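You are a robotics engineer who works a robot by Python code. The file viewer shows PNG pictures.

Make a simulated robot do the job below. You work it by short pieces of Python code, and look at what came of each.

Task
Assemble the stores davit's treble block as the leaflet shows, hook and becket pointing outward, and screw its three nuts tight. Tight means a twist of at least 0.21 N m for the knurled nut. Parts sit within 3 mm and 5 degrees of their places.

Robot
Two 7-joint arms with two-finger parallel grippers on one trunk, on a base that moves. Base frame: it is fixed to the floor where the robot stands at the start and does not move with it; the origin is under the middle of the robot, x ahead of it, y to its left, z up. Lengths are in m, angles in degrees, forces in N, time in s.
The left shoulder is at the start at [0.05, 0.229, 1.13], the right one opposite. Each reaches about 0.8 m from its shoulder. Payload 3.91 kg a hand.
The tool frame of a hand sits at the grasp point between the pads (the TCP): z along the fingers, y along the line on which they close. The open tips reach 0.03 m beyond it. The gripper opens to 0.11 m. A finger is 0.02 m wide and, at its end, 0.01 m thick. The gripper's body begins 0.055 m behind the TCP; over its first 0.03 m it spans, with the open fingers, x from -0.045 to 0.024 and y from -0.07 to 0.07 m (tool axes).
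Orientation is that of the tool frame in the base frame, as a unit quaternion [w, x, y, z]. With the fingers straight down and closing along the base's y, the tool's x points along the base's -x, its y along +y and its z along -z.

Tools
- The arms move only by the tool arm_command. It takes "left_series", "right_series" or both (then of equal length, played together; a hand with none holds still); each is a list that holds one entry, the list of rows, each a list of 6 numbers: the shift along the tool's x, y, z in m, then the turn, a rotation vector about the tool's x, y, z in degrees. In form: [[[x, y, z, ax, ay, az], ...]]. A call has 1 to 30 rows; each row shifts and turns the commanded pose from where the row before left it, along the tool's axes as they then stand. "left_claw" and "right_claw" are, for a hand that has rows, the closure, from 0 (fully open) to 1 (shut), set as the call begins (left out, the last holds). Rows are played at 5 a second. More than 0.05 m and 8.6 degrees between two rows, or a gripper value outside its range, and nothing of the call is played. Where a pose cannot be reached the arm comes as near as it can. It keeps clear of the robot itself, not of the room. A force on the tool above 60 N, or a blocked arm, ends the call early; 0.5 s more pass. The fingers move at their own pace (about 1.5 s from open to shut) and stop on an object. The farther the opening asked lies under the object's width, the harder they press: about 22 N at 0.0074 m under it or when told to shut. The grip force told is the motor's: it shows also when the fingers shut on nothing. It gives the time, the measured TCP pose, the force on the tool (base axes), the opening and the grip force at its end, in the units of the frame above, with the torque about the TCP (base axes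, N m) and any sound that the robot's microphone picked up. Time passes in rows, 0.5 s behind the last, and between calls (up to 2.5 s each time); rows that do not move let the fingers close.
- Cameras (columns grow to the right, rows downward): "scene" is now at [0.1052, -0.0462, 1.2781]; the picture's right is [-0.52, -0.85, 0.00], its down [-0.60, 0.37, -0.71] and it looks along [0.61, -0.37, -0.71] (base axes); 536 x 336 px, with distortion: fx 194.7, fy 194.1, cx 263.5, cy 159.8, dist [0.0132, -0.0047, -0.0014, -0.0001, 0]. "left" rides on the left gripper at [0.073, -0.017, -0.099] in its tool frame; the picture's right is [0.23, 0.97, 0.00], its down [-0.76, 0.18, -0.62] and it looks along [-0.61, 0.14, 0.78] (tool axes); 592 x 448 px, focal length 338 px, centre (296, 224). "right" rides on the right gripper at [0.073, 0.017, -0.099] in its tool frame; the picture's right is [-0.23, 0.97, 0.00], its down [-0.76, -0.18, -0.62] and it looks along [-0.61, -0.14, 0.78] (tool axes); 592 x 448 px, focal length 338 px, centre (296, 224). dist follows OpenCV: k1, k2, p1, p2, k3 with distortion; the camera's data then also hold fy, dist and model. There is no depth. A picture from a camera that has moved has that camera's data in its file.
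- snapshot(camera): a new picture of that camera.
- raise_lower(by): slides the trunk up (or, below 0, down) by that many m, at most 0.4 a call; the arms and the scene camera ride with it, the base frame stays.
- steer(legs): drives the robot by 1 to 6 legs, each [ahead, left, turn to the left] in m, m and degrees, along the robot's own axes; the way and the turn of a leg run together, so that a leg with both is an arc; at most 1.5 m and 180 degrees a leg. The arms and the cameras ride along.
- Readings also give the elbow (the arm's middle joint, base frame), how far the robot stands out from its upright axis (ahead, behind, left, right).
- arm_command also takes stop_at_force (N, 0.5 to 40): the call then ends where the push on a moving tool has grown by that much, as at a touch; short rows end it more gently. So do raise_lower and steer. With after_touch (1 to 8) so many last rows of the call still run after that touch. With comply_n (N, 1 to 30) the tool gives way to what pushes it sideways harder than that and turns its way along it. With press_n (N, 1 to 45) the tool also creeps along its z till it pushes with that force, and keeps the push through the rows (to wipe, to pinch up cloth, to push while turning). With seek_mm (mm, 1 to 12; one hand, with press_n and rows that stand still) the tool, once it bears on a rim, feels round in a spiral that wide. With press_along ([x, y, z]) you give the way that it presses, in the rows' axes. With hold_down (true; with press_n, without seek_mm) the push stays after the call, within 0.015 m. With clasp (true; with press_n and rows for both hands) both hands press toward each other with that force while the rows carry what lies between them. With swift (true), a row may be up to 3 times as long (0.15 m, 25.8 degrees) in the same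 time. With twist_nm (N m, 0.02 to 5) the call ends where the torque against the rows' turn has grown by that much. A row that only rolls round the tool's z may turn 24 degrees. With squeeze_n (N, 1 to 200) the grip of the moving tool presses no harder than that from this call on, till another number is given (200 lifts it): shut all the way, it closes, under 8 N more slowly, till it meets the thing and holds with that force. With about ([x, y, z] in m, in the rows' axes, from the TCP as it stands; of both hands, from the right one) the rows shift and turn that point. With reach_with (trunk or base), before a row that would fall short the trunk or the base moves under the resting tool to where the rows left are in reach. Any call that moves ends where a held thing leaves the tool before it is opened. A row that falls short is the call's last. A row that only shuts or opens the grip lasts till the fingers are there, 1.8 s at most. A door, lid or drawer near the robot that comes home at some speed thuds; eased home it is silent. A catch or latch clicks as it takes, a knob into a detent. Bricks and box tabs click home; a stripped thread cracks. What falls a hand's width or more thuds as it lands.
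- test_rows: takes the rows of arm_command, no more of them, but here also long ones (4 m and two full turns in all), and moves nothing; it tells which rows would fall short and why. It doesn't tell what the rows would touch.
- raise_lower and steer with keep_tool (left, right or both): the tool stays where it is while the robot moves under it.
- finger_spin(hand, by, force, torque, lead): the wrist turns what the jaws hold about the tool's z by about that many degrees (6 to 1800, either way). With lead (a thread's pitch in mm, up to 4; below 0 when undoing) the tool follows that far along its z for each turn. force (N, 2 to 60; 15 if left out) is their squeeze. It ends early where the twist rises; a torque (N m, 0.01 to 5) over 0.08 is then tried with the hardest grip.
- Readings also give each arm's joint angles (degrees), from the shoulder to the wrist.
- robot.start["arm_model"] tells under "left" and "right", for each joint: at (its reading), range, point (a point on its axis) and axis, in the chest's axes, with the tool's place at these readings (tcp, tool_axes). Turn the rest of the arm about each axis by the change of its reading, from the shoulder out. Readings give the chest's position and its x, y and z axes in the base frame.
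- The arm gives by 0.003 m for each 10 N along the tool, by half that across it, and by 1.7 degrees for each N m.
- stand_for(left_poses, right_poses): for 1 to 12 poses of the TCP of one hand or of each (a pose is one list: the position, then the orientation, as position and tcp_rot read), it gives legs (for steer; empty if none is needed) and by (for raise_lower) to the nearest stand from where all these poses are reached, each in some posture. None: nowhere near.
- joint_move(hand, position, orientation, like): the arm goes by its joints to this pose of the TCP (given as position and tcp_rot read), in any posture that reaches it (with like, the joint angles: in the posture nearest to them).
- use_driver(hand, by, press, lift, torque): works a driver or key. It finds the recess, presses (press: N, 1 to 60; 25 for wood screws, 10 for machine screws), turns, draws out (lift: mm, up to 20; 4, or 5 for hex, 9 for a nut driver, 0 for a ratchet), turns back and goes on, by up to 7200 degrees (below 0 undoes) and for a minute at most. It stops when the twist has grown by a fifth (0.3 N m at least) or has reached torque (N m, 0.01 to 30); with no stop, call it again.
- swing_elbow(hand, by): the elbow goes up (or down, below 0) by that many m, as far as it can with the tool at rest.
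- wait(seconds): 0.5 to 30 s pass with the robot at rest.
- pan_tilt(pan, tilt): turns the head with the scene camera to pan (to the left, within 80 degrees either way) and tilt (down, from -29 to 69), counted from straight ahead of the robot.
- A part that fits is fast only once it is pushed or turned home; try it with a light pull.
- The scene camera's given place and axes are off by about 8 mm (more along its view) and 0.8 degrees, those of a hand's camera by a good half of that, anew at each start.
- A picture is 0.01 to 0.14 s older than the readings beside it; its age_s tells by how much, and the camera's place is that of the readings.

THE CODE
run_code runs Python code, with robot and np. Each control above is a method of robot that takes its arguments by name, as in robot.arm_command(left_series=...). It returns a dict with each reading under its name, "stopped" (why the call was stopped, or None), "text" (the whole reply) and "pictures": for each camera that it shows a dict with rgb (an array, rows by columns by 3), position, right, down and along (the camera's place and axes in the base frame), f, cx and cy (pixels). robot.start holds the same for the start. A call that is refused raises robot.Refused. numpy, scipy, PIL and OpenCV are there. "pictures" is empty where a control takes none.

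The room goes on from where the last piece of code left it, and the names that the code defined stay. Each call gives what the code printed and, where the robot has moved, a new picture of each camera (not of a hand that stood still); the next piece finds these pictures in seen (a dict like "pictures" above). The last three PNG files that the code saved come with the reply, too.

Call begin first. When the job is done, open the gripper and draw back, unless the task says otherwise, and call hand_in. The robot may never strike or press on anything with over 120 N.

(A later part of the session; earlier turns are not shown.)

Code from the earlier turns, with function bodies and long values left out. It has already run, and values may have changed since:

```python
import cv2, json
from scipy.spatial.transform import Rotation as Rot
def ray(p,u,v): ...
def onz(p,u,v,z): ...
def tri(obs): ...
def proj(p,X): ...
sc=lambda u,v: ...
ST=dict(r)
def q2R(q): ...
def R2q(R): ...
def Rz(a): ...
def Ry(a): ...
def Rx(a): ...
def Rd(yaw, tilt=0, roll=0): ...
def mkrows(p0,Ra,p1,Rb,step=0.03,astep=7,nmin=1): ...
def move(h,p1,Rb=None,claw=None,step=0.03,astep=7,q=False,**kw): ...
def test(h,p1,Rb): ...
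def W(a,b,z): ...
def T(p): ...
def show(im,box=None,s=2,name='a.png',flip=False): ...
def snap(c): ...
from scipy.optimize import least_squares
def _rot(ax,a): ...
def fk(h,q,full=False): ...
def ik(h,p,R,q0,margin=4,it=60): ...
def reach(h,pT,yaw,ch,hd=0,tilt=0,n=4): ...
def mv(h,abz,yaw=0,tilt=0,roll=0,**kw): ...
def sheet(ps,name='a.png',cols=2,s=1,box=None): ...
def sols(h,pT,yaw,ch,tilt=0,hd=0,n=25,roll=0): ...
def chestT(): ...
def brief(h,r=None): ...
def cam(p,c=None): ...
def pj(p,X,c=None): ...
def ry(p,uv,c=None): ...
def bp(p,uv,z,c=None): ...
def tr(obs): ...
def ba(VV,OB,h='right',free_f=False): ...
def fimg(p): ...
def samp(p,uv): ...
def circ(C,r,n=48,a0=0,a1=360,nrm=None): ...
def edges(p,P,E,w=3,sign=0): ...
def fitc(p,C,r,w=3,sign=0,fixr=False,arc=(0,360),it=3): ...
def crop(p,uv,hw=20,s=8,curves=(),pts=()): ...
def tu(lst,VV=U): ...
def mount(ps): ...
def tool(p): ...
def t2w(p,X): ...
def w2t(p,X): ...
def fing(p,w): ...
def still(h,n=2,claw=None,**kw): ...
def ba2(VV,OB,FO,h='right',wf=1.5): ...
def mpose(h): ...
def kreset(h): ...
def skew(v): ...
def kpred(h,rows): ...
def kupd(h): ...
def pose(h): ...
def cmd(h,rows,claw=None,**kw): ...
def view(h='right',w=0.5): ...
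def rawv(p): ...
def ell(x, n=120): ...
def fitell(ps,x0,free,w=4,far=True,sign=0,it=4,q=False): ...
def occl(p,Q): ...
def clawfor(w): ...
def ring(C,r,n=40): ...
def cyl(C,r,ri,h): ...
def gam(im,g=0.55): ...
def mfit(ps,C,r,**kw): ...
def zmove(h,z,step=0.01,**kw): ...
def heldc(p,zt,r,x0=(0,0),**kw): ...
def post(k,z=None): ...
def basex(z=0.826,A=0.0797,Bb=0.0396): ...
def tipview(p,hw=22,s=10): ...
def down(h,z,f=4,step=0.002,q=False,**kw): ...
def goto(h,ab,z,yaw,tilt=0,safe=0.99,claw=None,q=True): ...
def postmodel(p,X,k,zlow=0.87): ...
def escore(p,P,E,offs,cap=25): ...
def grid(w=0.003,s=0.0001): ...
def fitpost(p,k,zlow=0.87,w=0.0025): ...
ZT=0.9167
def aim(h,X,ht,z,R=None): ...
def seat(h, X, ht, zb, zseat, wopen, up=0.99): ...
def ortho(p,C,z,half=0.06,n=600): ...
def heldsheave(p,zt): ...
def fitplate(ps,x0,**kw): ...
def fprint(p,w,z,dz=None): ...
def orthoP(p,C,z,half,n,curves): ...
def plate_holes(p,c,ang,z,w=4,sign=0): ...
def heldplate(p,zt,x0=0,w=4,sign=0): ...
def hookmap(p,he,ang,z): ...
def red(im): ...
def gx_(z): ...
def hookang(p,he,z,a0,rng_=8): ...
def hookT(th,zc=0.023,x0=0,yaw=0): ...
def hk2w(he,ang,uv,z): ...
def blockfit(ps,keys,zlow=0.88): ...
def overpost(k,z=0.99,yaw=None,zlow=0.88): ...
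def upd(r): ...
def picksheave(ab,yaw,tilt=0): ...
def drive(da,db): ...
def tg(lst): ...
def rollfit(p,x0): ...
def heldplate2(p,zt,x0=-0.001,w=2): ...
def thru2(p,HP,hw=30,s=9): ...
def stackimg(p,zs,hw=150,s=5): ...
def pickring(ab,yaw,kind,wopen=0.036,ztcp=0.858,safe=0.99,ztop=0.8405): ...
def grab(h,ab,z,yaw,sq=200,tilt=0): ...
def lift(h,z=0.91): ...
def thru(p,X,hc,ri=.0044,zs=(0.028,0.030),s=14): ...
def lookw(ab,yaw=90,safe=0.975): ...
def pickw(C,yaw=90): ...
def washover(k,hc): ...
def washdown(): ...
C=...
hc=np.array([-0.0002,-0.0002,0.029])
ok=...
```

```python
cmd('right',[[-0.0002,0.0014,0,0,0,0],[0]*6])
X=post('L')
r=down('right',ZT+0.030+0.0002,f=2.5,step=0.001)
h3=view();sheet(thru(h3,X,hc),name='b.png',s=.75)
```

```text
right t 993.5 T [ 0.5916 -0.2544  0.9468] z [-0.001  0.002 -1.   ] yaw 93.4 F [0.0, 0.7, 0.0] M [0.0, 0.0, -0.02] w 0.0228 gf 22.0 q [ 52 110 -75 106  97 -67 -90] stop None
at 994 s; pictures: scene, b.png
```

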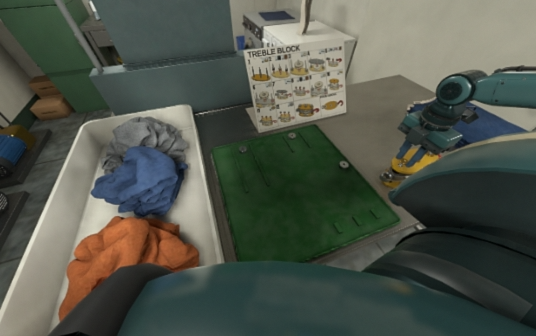

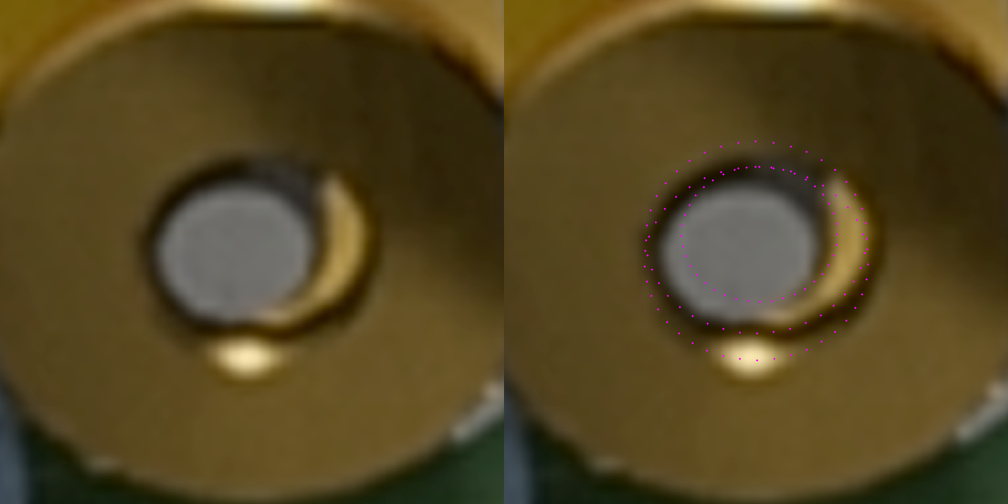

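```python
cmd('right',[[-0.0003,-0.0004,0,0,0,0],[0]*6,[0]*6])
h3=view();sheet(thru(h3,X,hc),name='b.png',s=.75);brief('right')
```

```text
right t 995.2 T [ 0.5919 -0.254   0.9468] z [-0.001  0.002 -1.   ] yaw 93.4 F [-0.5, 0.8, -0.7] M [0.0, 0.03, -0.02] w 0.0228 gf 21.9 q [ 52 110 -75 106  97 -67 -90] stop None
at 995 s; pictures: scene, b.png
```

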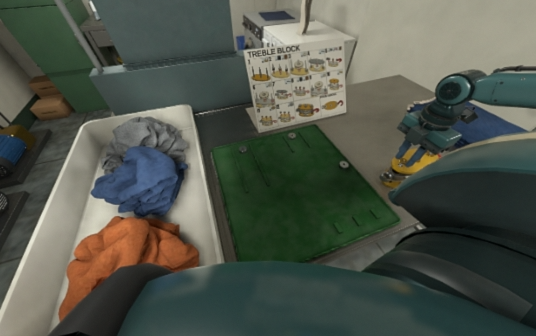

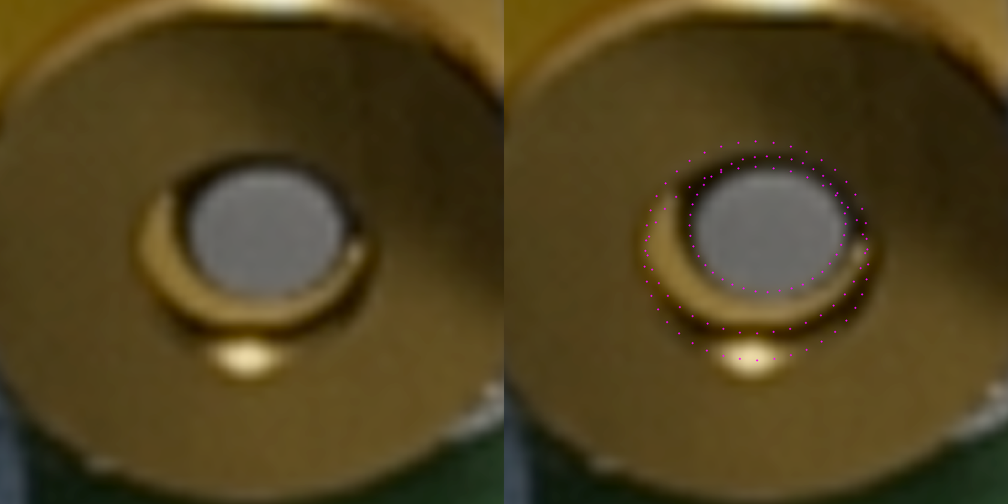

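```python
print(washdown())
```

```text
right t 999.8 T [ 0.5919 -0.254   0.9297] z [-0.001  0.002 -1.   ] yaw 93.4 F [-0.4, -0.1, 0.6] M [0.0, -0.01, 0.01] w 0.0228 gf 21.9 q [ 51 109 -77 105  96 -64 -89] stop stopped in row 21 (right hand): the force on the tool changed by as much as was asked; the commanded pose now lies on the row's line, as far along as the tool got 
0.9297
True
at 1003 s; pictures: scene, right, b.png
```

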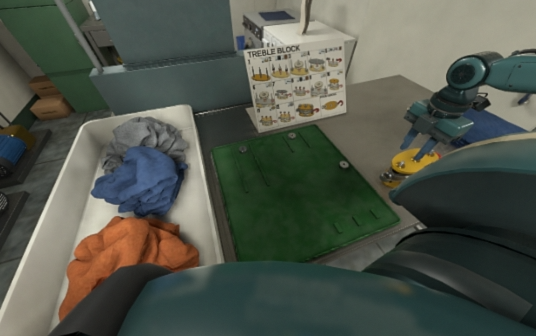

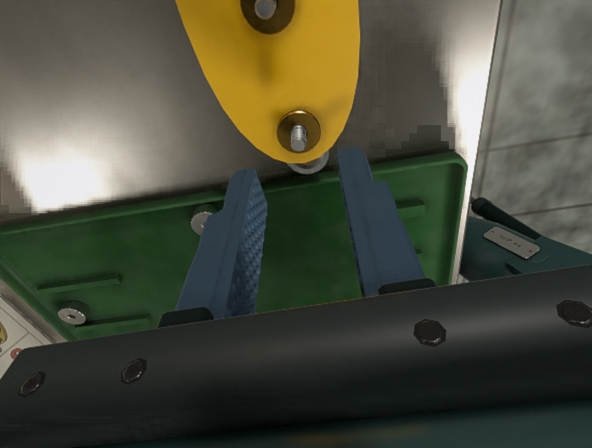

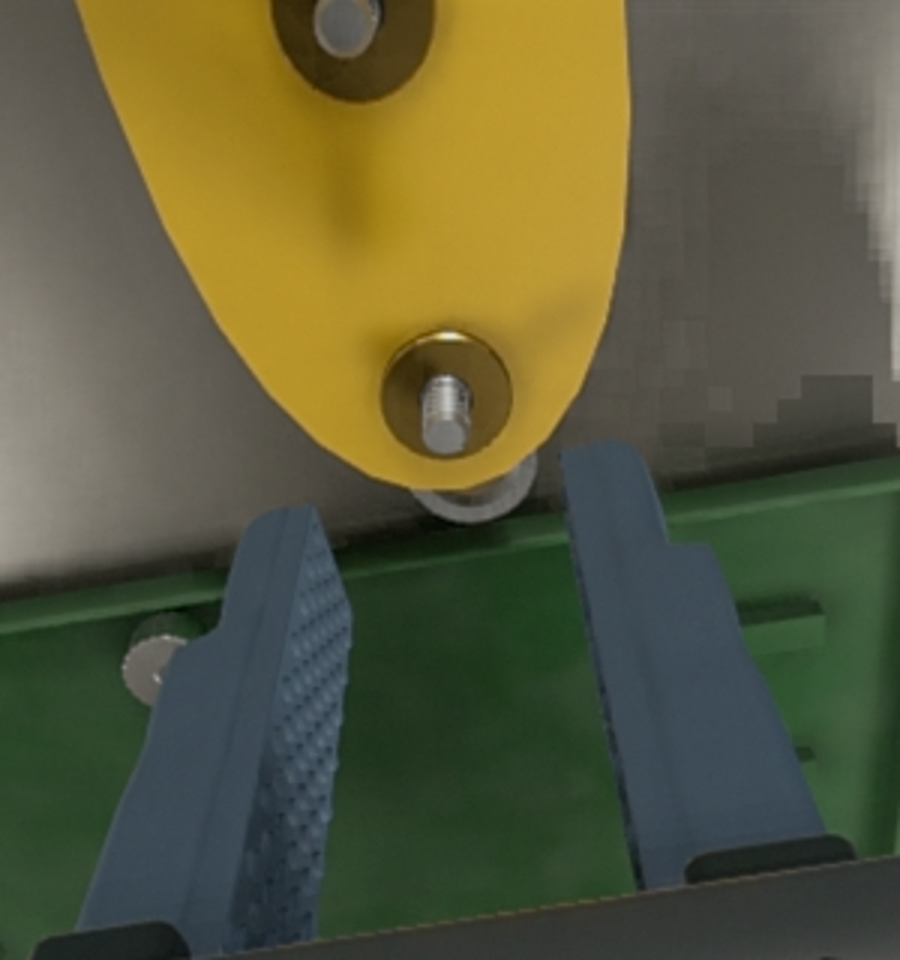

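```python
r=goto('right',(0.6926,-0.1535),0.90,90,claw=clawfor(0.042),safe=0.98,q=False)
n_a=view()
r=mv('right',(0.6926,-0.105,0.885),90,step=0.015);n_b=view()
r=mv('right',(0.6926,-0.1535,0.89),90,step=0.015);n_c=view()
C=np.array([0.6926,-0.1535,0.836])
sheet([gam(crop(p,pj(p,C),45,6,cyl(C,.0142,.0039,.012)),.7) for p in (n_a,n_b,n_c)]+[gam(crop(p,pj(p,C),45,6),.7) for p in (n_a,n_b,n_c)],cols=3,name='b.png')
```

```text
right t 1005.8 T [ 0.6927 -0.1534  0.9001] z [ 0.  0. -1.] yaw 90.0 F [0.5, 0.1, -0.2] M [0.02, 0.01, -0.03] w 0.0415 gf 0.1 q [ 46  85 -62 100  84 -75 -67] stop None 
right t 1007.6 T [ 0.6928 -0.105   0.8852] z [ 0.001  0.    -1.   ] yaw 90.0 F [0.6, -0.7, 1.0] M [-0.02, 0.0, -0.03] w 0.0415 gf 0.0 q [ 45  80 -62 105  79 -76 -58] stop None 
right t 1009.3 T [ 0.6927 -0.1534  0.8899] z [ 0.  0. -1.] yaw 90.0 F [0.4, -0.4, -1.0] M [-0.01, 0.02, 0.04] w 0.0415 gf 0.1 q [ 44  85 -61 100  83 -74 -67] stop None
at 1010 s; pictures: scene, right, b.png
```

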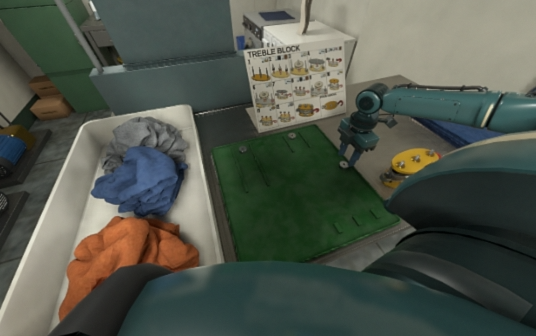

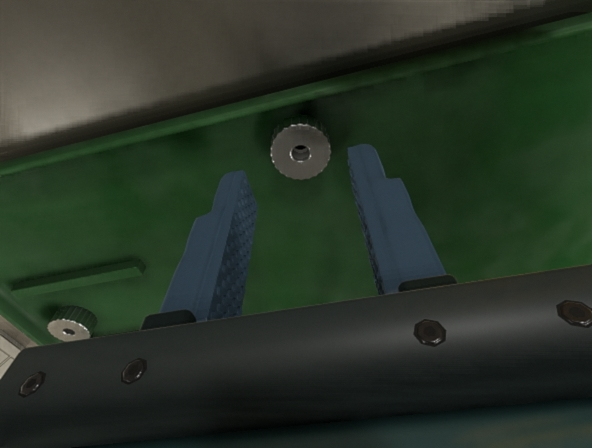

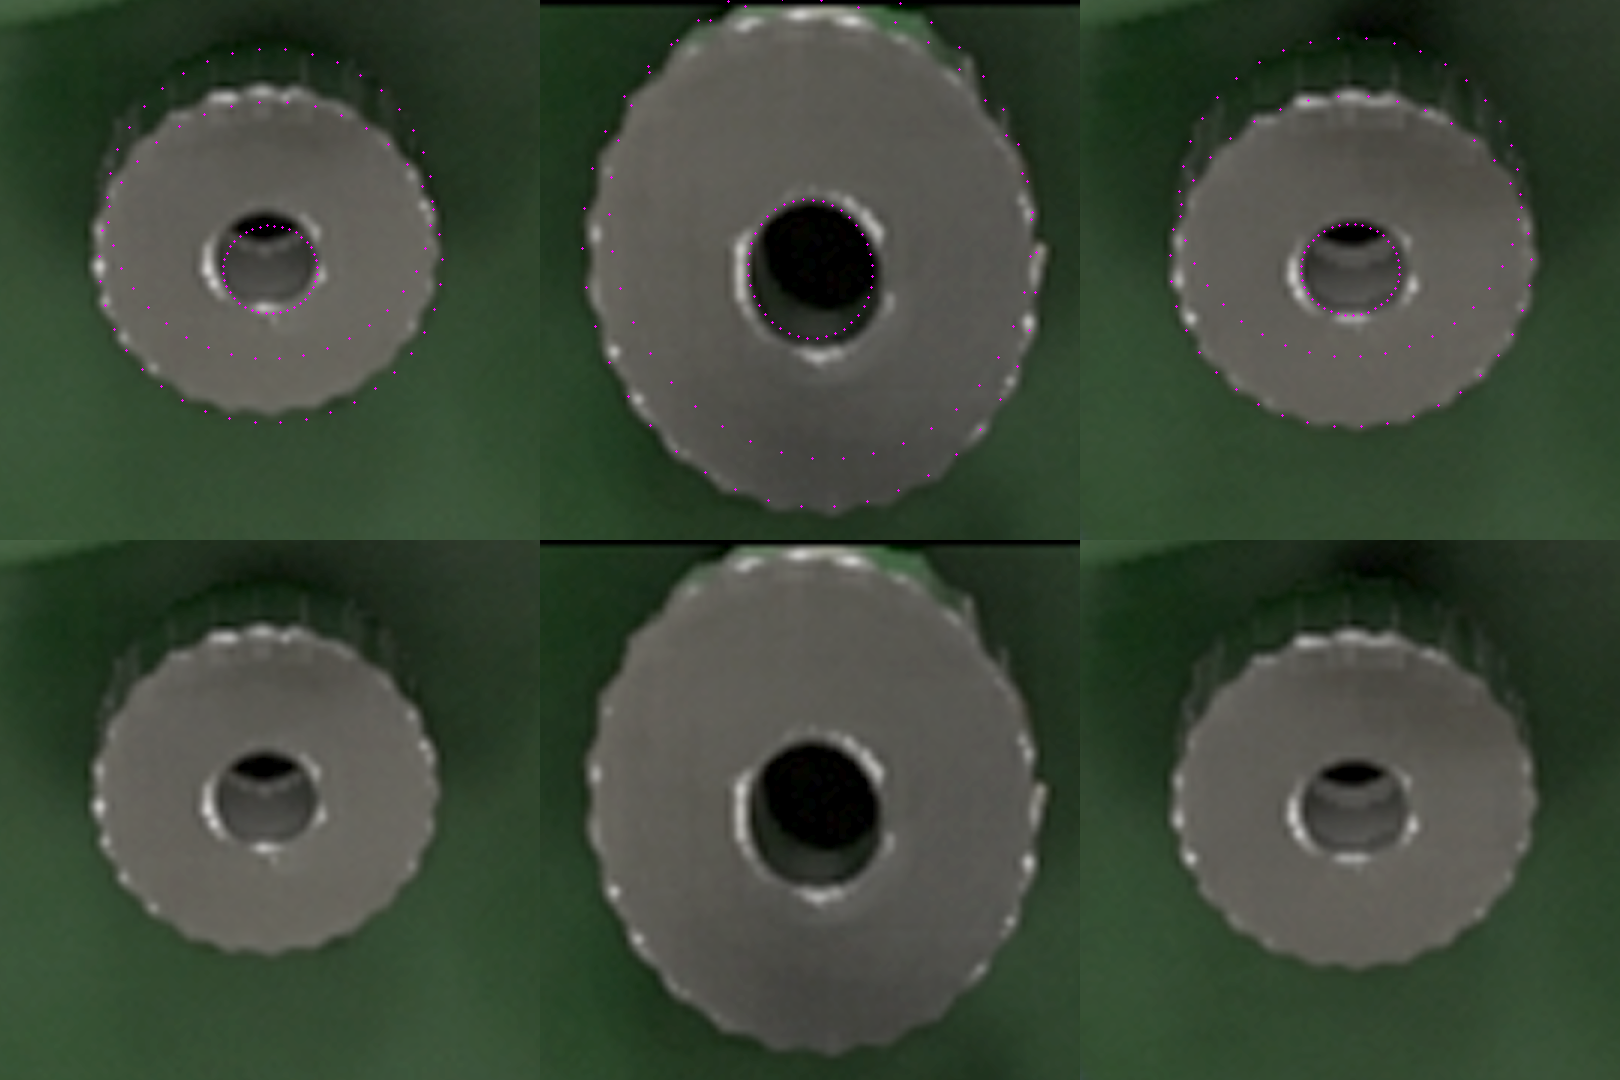

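```python
def fitnut(p,C):
    o=fitc(p,C,0.0142,5);o=fitc(p,o[0],o[1],2);oi=fitc(p,o[0],0.0042,2);print('nut',o,oi);return o[0]
C=fitnut(n_c,C)
def picknut(C,yaw):
    mv('right',(C[0],C[1],0.875),yaw,q=True,step=0.005,stop_at_force=4)
    mv('right',(C[0],C[1],0.860),yaw,q=True,step=0.003,stop_at_force=4)
    if ST['stopped']: brief('right');return None
    r=down('right',0.849,f=2.5,step=0.001)
    if not r['stopped'] or pose('right')[0][2]>0.857: print('floor?');return None
    cmd('right',[[0,0,-0.0012,0,0,0],[0]*6])
    pb=view();o=heldc(pb,0.0192,0.0142,w=5);print('before',o)
    if o and o[2]>0.5 and np.abs(o[0][:2]).max()>0.0008:
        d=np.sign(o[0][:2])*np.maximum(np.abs(o[0][:2])-0.0004,0)
        cmd('right',[[d[0],d[1],0,0,0,0]]+[[0]*6]);pb=view();o=heldc(pb,0.0192,0.0142,w=5);print('before2',o)
    still('right',5,1.0,squeeze_n=200);brief('right')
    if abs(ST['right_grip_width']-0.0275)>0.002: print('width?');return None
    if not lift('right',0.89): return None
    pd=view();o=heldc(pd,0.0192,0.0142,w=3);oi=heldc(pd,0.0192,0.0042,x0=o[0],w=2);print('held',o,oi)
    sheet([gam(crop(pb,pj(pb,t2w(pb,[0,0,.022])),50,6)),gam(crop(pd,pj(pd,t2w(pd,[0,0,.022])),50,6,cyl(t2w(pd,o[0]),.0142,.0042,.012)+[ring(t2w(pd,o[0]+[0,0,.012]),.0042)]))],name='b.png')
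    return o[0]
hn=picknut(C,90)
```

```text
nut (array([ 0.6923, -0.1536,  0.836 ]), np.float64(0.014204234734212848), 1.0) (array([ 0.6923, -0.1535,  0.836 ]), np.float64(0.0041859383178728254), 1.0)
right t 1014.7 T [ 0.6924 -0.1536  0.8529] z [ 0. -0. -1.] yaw 90.0 F [-0.5, -0.4, 0.9] M [0.0, 0.01, 0.02] w 0.0418 gf 0.1 q [ 41  82 -63  97  81 -69 -67] stop stopped in row 9 (right hand): the force on the tool changed by as much as was asked; the commanded pose now lies on the row's line, as far along as the tool got 
before (array([ 0.0007, -0.0001,  0.0192]), np.float64(0.01411705824812111), 0.984375)
right t 1017.2 T [ 0.6924 -0.1536  0.8546] z [ 0.  0. -1.] yaw 90.0 F [0.1, -0.4, 0.1] M [0.01, 0.03, -0.02] w 0.0274 gf 22.0 q [ 41  82 -63  97  81 -70 -67] stop None 
held (array([ 0.001 , -0.    ,  0.0192]), np.float64(0.014048248181163733), 0.84375) (array([ 0.001 , -0.0001,  0.0192]), np.float64(0.004116623983024037), 0.921875)
at 1024 s; pictures: scene, right, b.png
```

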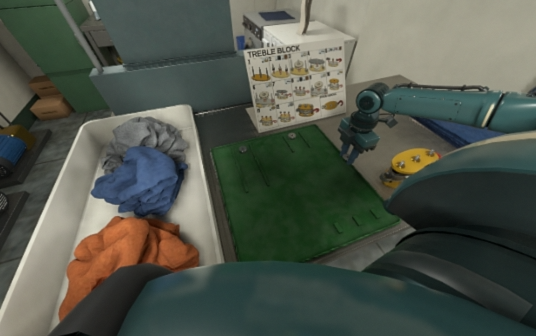

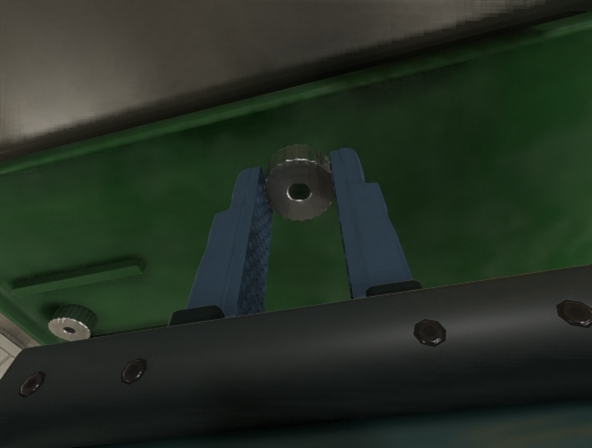

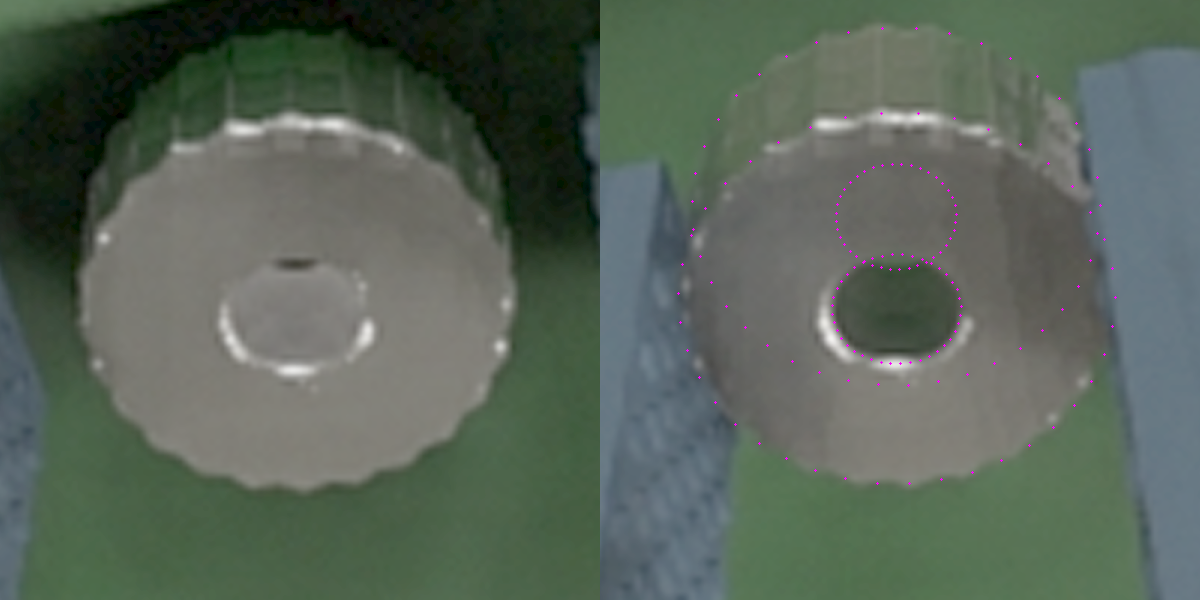

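```python
def nutover(k,z=0.992):
    r=goto('right',post(k)[:2],z,93.4,safe=z)
    h2=view();X,im=fitpost(h2,k,0.92,w=0.002);print('post',X,(X-post(k))*1000)
    o=fitc(h2,post(k,0.9010),0.01175,4,arc=(170,370));o=fitc(h2,o[0],0.01175,2,fixr=True,arc=(170,370));print('washer',o,(o[0]-X)[:2]*1000)
    oh=heldc(h2,0.020,0.0042,w=3);print('held',oh)
    sheet([im,gam(crop(h2,pj(h2,o[0]),27.5,8,[ring(o[0],.01175)]),.8)],name='b.png',s=1.3)
    return X,o[0],oh[0]
X,Xw,hn=nutover('C')
```

```text
post [ 0.5954 -0.3143  0.9167] [ 0.3 -0.7  0. ]
washer (array([ 0.595 , -0.3133,  0.901 ]), np.float64(0.011750461182227166), 0.671875) [-0.4195  1.0382]
held (array([0.002 , 0.0002, 0.02  ]), np.float64(0.0040453076820641575), 0.796875)
at 1027 s; pictures: scene, right, b.png
```

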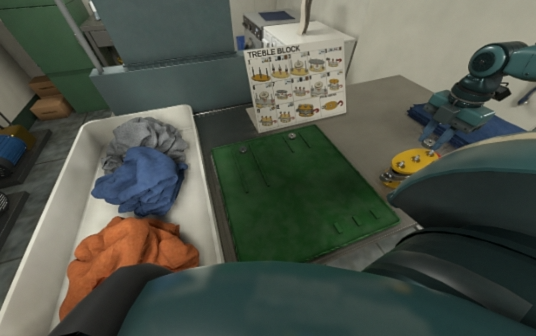

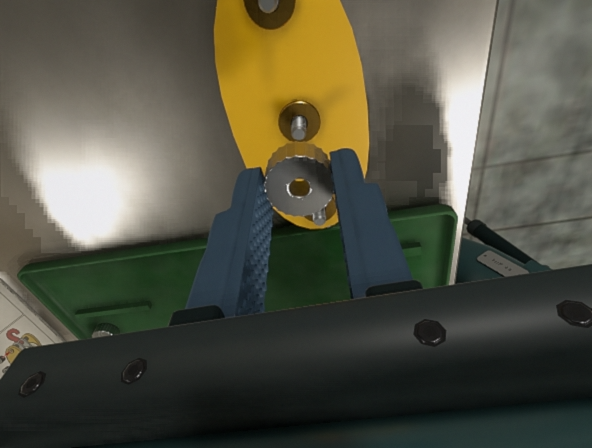

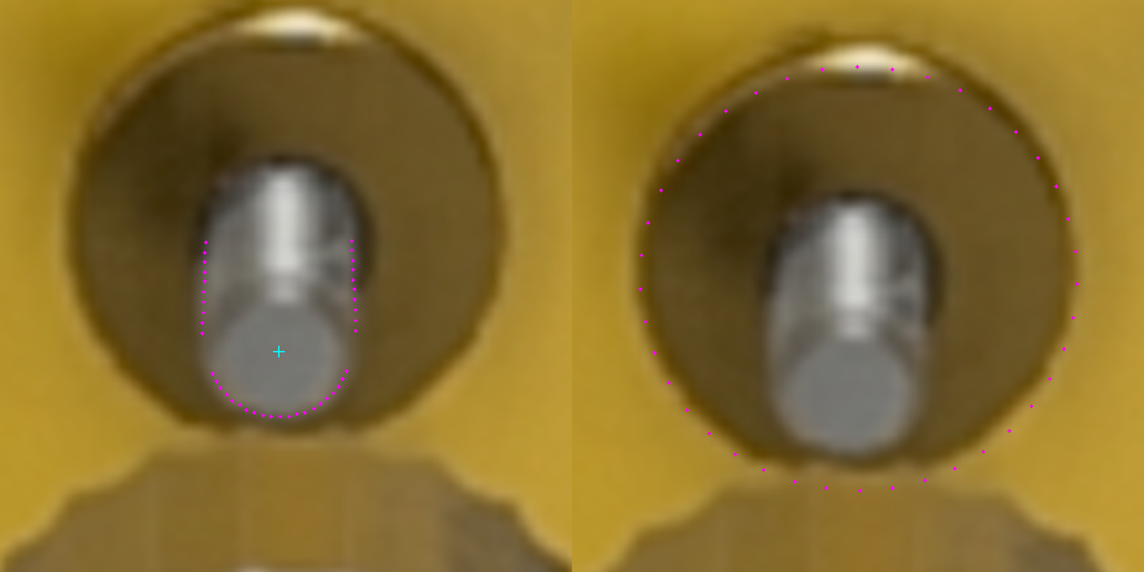

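```python
h2=view()
o=heldc(h2,0.020,0.0142,w=4);oi=heldc(h2,0.020,0.0042,w=4);print(o,oi);brief('right')
c0=t2w(h2,[0.0005,0,.020])
sheet([gam(crop(h2,pj(h2,t2w(h2,[0,0,.022])),50,6)),gam(crop(h2,pj(h2,t2w(h2,[0,0,.022])),50,6,cyl(c0,.0142,.0042,.012)))],name='b.png')
```

```text
(array([0.0018, 0.0001, 0.02  ]), np.float64(0.013801040714239389), 0.75) (array([0.002 , 0.0002, 0.02  ]), np.float64(0.0040479754531087256), 0.8125)
right t 1027.7 T [ 0.5951 -0.3134  0.9922] z [-0.001 -0.    -1.   ] yaw 93.4 F [-0.1, -0.1, -0.6] M [0.02, 0.02, 0.02] w 0.0267 gf 22.4 q [  50  112  -68   94  103  -74 -102] stop None
at 1028 s; pictures: scene, b.png
```

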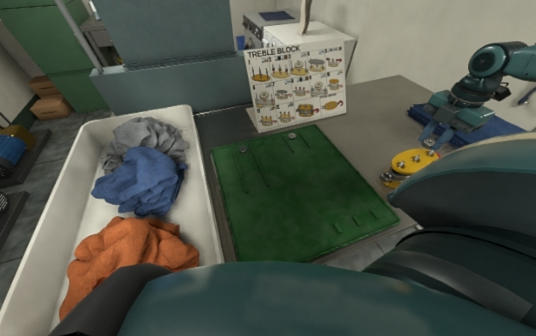

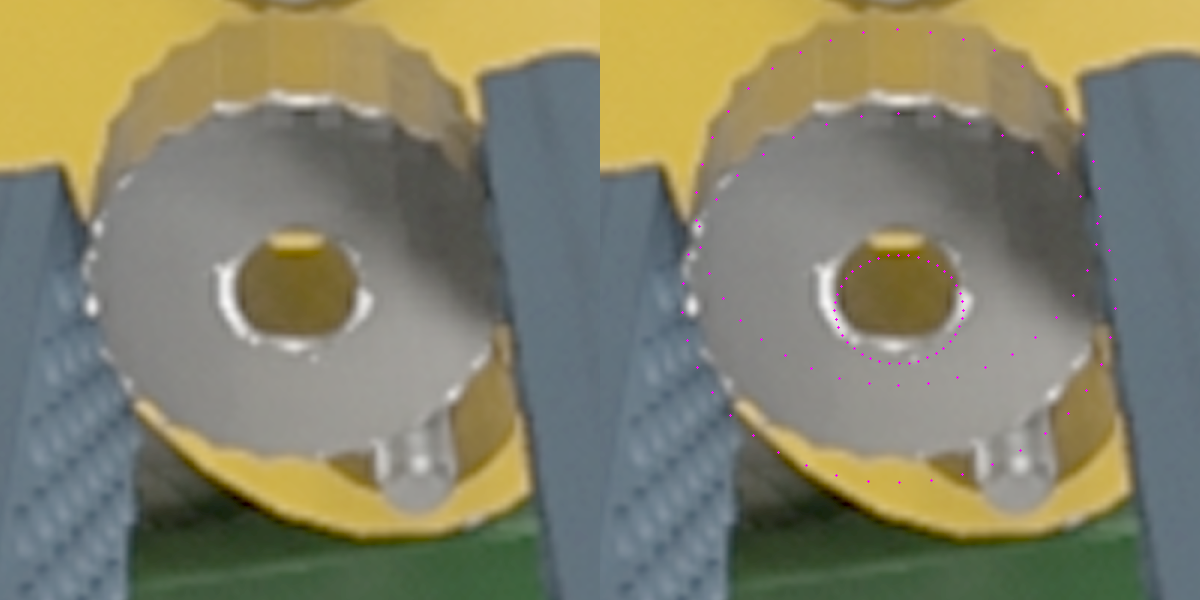

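```python
def nutmodel(x,H=0.012,ro=0.0142,ri=0.0042):
    # x: top centre in tool frame, rx, ry (rad)
    R=Rot.from_rotvec([x[3],x[4],0]).as_matrix();P=[];E=[]
    for r,z,a0,a1,n in ((ro,0,-60,60,25),(ro,0,130,215,18),(ro,0,-110,-60,10),(ro,H,-65,50,24),(ri,0,0,360,24)):
        a=np.radians(np.linspace(a0,a1,n));e=np.stack([np.cos(a),np.sin(a),0*a],-1)
        P.append(r*e+[0,0,z]);E.append(e)
    return x[:3]+np.vstack(P)@R.T,np.vstack(E)@R.T
def fitnutpose(p,x0,H=0.012,ro=0.0142,ri=0.0042,w=3,free=(0,1,2,3,4)):
    x=np.array(x0,float);o,Rt=tool(p);free=list(free)
    for it in range(4):
        P,E=nutmodel(x,H,ro,ri);Pw=t2w(p,P);Ew=E@Rt.T
        Q,ok,g=edges(p,Pw,Ew,w if it<2 else 2)
        uv=pj(p,Pw);tg=pj(p,Pw+1e-4*np.cross([0,0,1],Ew))-uv;n=np.stack([tg[:,1],-tg[:,0]],-1);n/=np.linalg.norm(n,axis=1,keepdims=True)
        def res(y):
            xx=x.copy();xx[free]=y
            return ((pj(p,t2w(p,nutmodel(xx,H,ro,ri)[0]))-Q)*n).sum(1)[ok]
        s=least_squares(res,x[free],loss='cauchy',f_scale=0.7,x_scale=np.array([1e-3]*3+[.05,.05])[free]);x[free]=s.x
    print('nut top',np.round(x[:3]*1000,2),'tilt',np.round(np.degrees(x[3:]),1),'med',np.round(np.median(np.abs(s.fun)),2),ok.sum())
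    return x
def nutimg(p,x,H=0.012,s=7):
    R=Rot.from_rotvec([x[3],x[4],0]).as_matrix()
    cs=[t2w(p,nutmodel(x,H)[0]),t2w(p,x[:3]+ring(np.array([0,0,H]),.0042)@R.T)]
    return gam(crop(p,pj(p,t2w(p,x[:3]+[0,0,.003])),46,s,cs))
# reference: nut standing in the tray
Ct=w2t(n_c,C)
xr=fitnutpose(n_c,[*Ct,0,0]);print(Ct)
x=fitnutpose(h2,[0.0002,0,0.023,0,0])
x2=fitnutpose(h2,[0.0002,0,0.023,0,0],free=(0,1,2))
sheet([nutimg(n_c,xr),nutimg(h2,x),nutimg(h2,x2)],cols=3,name='b.png',s=.85)
```

```text
nut top [ 0.12  0.48 54.01] tilt [ 1.5 -0. ] med 0.2 86
[0.0002 0.0004 0.0539]
nut top [ 0.25 -0.25 22.72] tilt [-1.3  2.3] med 0.37 99
nut top [-0.12 -0.34 23.56] tilt [0. 0.] med 0.23 97
at 1028 s; pictures: b.png
```

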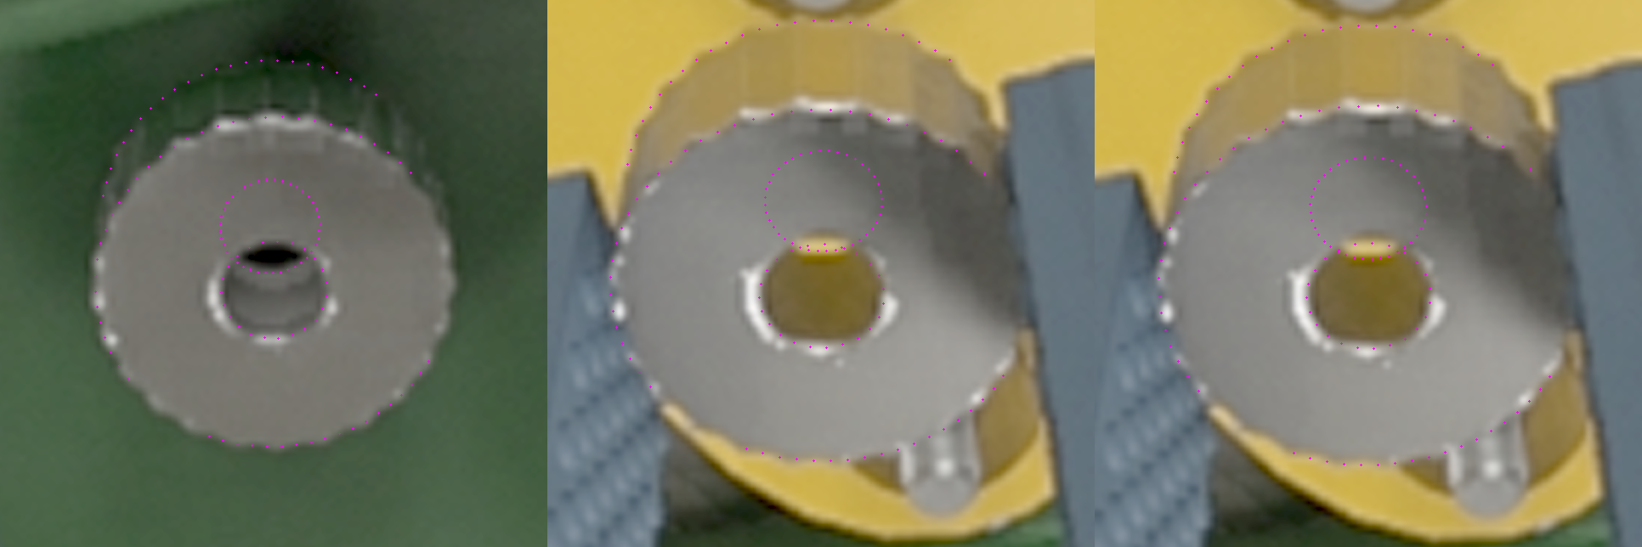

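```python
def wfit(p,k):
    o=fitc(p,post(k,0.8995),0.0119,4,sign=1,fixr=True,arc=(185,360));o=fitc(p,o[0],0.0119,2,sign=1,fixr=True,arc=(185,360));return o
X=np.array([0.5953,-0.3139,ZT])
ow=wfit(h2,'C');dW=X-ow[0];print(ow,dW*1000)
hn=np.array([0,-0.0002,0.0233])
off=T(pose('right')[1]@hn)
move('right',W(0.5951-off[0],-0.3136-off[1],ZT+0.0355+0.005),step=0.003)
def nutcheck(k,x0):
    h3=view();ow=wfit(h3,k);x=fitnutpose(h3,[*x0[:3],0,0],free=(0,1,2))
    Xp=ow[0]+dW;t=w2t(h3,Xp);print('washer q %.2f'%ow[2],'post tip in tool',np.round(t*1000,2),'minus nut underside',np.round((t-x[:3]-[0,0,.012])*1000,2))
    sheet([nutimg(h3,x),gam(crop(h3,pj(h3,ow[0]),46,7,[ring(ow[0],.0119),ring(np.r_[Xp[:2],0.901],.004)]))],name='b.png');return x,t
x,t=nutcheck('C',hn)
```

```text
(array([ 0.595 , -0.3142,  0.8995]), np.float64(0.011899827653587696), 0.796875) [ 0.263   0.3236 17.2   ]
right t 1030.5 T [ 0.595  -0.3136  0.9573] z [-0.001 -0.001 -1.   ] yaw 93.4 F [-0.3, -0.1, -1.4] M [0.01, -0.02, 0.02] w 0.0267 gf 22.0 q [  49  110  -72   94  102  -68 -102] stop None 
nut top [ 0.09 -0.26 23.4 ] tilt [0. 0.] med 0.22 97
washer q 0.67 post tip in tool [-1.97  0.18 40.63] minus nut underside [-2.06  0.44  5.23]
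at 1031 s; pictures: scene, right, b.png
```

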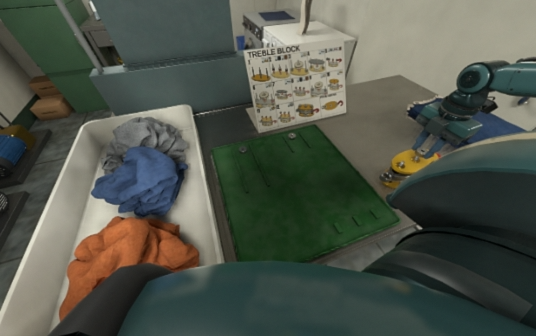

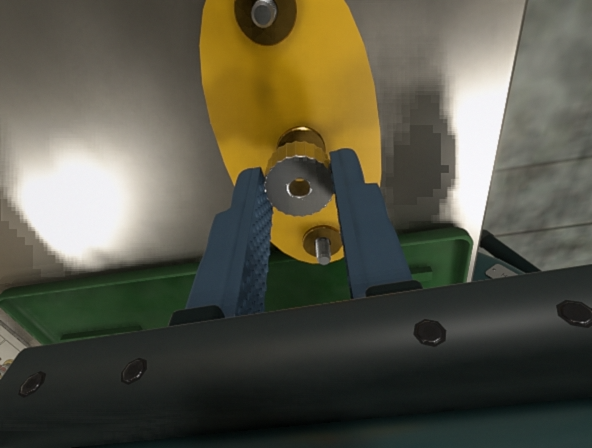

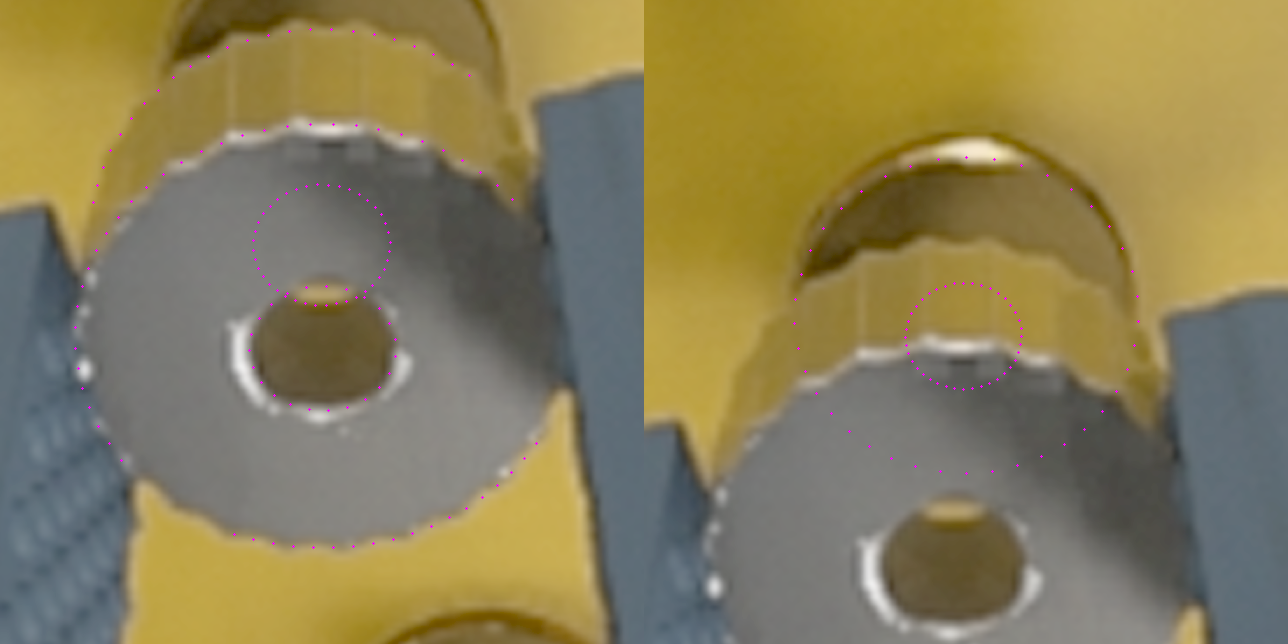

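```python
h3=view()
def tipfit(p,k,w=3):
    o=fitc(p,post(k),0.0031,w,sign=-1,fixr=True);o=fitc(p,o[0],0.0031,2,sign=-1,fixr=True);return o
oL=tipfit(h3,'L');oR=tipfit(h3,'R');print(oL,oR,np.linalg.norm(oL[0]-oR[0]))
M=(oL[0]+oR[0])/2;print(M,np.round(w2t(h3,M)*1000,2))
sheet([gam(crop(h3,pj(h3,o[0]),20,14,[ring(o[0],.0031)]),.8) for o in (oL,oR)],name='b.png')
```

```text
(array([ 0.5913, -0.2548,  0.9167]), np.float64(0.003099627958128234), 0.65625) (array([ 0.599 , -0.3726,  0.9167]), np.float64(0.0031002323785002672), 0.421875) 0.1180611480411548
[ 0.5951 -0.3137  0.9167] [ 0.1  -0.14 40.63]
at 1031 s; pictures: scene, b.png
```

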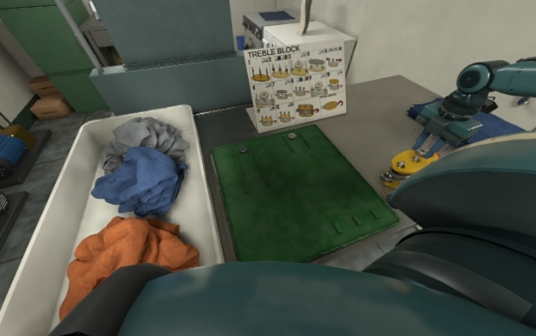

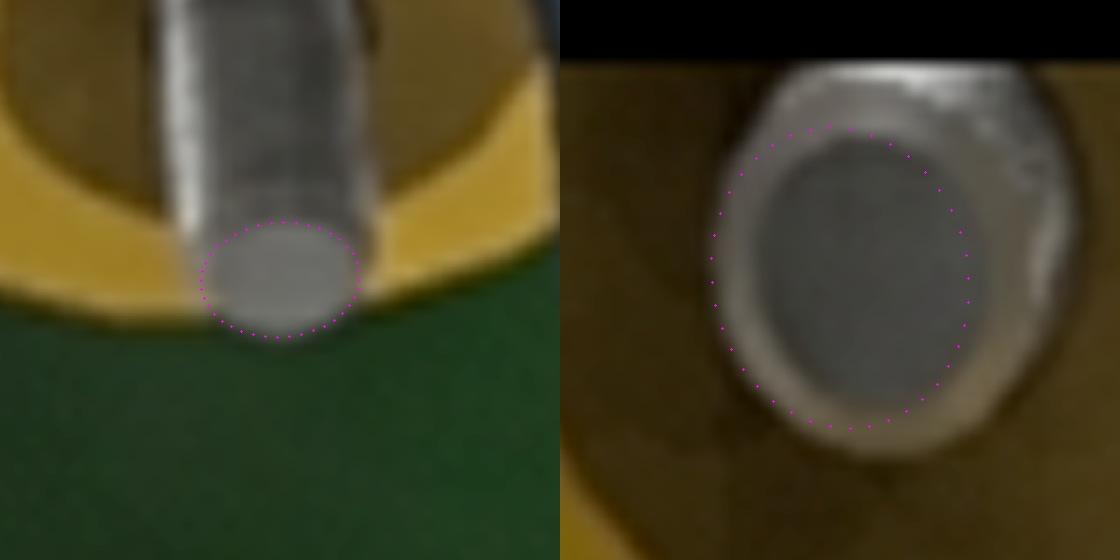

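```python
r=down('right',ZT+0.0354-0.008,f=3,step=0.0006)
print('underside rel tip',(pose('right')[0][2]-0.0354-ZT)*1000,(mpose('right')[0][2]-0.0354-ZT)*1000)
h3=view();x=fitnutpose(h3,[0,0,0.0233,0,0],free=(0,1,2));x2=fitnutpose(h3,[0,0,0.0233,0,0])
sheet([nutimg(h3,x),nutimg(h3,x2)],name='b.png');print(ST['text'])
```

```text
right t 1036.2 T [ 0.5952 -0.3136  0.9441] z [-0.001 -0.001 -1.   ] yaw 93.4 F [-0.9, 0.5, -1.2] M [0.0, 0.0, 0.02] w 0.0272 gf 22.2 q [  48  109  -74   93  102  -66 -101] stop None 
underside rel tip -7.951286896328069 -7.699999999999929
nut top [ 0.19 -0.22 23.04] tilt [0. 0.] med 0.4 101
nut top [ 0.29 -0.19 22.57] tilt [-1.3  2.2] med 0.38 100
clock: 1036.7
left_position: [0.6333, 0.3413, 1.2406]
left_tcp_rot: [0.001, 0.1, 0.995, 0.003]
left_wrist_force: [0.0, -0.5, -0.3]
left_mean force: [-0.17, 0.31, 0.2]
left_ft_torque: [-0.01, -0.01, -0.02]
left_grip_width: 0.1101
left_grip_force: 0.1
left_joint angles: [155.1, 59.2, -109.3, 125.3, -42.3, 102.9, -114.2]
left_elbow: [0.5549, 0.6184, 1.3495]
right_position: [0.4572, -0.4947, 0.9444]
right_tcp_rot: [-0.001, -0.601, 0.799, 0.001]
right_wrist_force: [-0.2, 0.6, -1.4]
right_mean force: [-0.1, 0.99, -0.38]
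right_ft_torque: [0.01, -0.01, 0.0]
right_grip_width: 0.027
right_grip_force: 22.1
right_joint angles: [48.4, 108.6, -73.8, 93.1, 101.9, -66.2, -101.5]
right_elbow: [0.2246, -0.3466, 1.2539]
trunk travel left (down, up): [-0.413, 0.09]
robot x, y, heading: [0.3342, 0.1692, -11.4]
stands out: [0.31, 0.295, 0.55, 0.724]
chest position: [0.333, 0.1683, 1.1941]
chest axes: [[0.9803, -0.1974, 0.0], [0.1974, 0.9803, 0.0], [0.0, 0.0, 1.0]]
head pan, tilt: [-28.1, 48.0]
at 1037 s; pictures: scene, right, b.png
```

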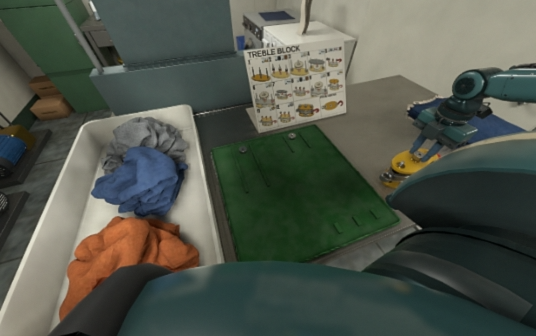

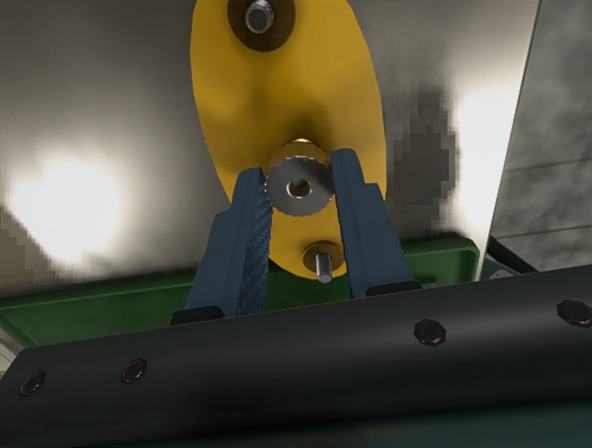

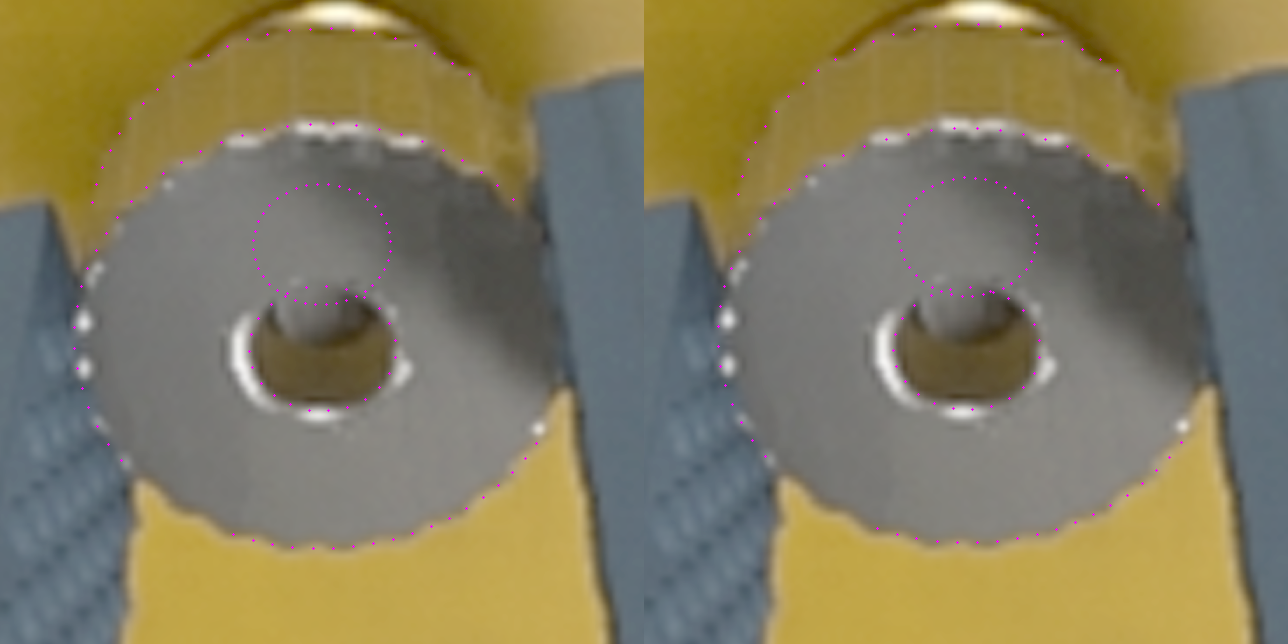

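```python
r=down('right',ZT+0.0352-0.017,f=3,step=0.0006)
print('underside rel tip',(pose('right')[0][2]-0.0352-ZT)*1000,(mpose('right')[0][2]-0.0352-ZT)*1000)
h3=view();x=fitnutpose(h3,[0,0,0.023,0,0],free=(0,1,2));x2=fitnutpose(h3,[0,0,0.023,0,0])
sheet([nutimg(h3,x),nutimg(h3,x2)],name='b.png');print(ST['right_mean force'])
```

```text
right t 1037.9 T [ 0.5952 -0.3136  0.9433] z [-0.001 -0.001 -1.   ] yaw 93.4 F [-0.9, 0.6, 0.0] M [0.02, 0.01, -0.01] w 0.027 gf 21.4 q [  48  109  -74   93  102  -66 -101] stop stopped in row 3 (right hand): the force on the tool changed by as much as was asked; the commanded pose now lies on the row's line, as far along as the tool got 
underside rel tip -8.599999999999941 -8.599999999999941
nut top [-0.04 -0.26 23.4 ] tilt [0. 0.] med 0.38 99
nut top [ 0.21 -0.2  22.77] tilt [-1.4  2.3] med 0.39 101
[-0.87, 1.06, -0.28]
at 1038 s; pictures: scene, b.png
```

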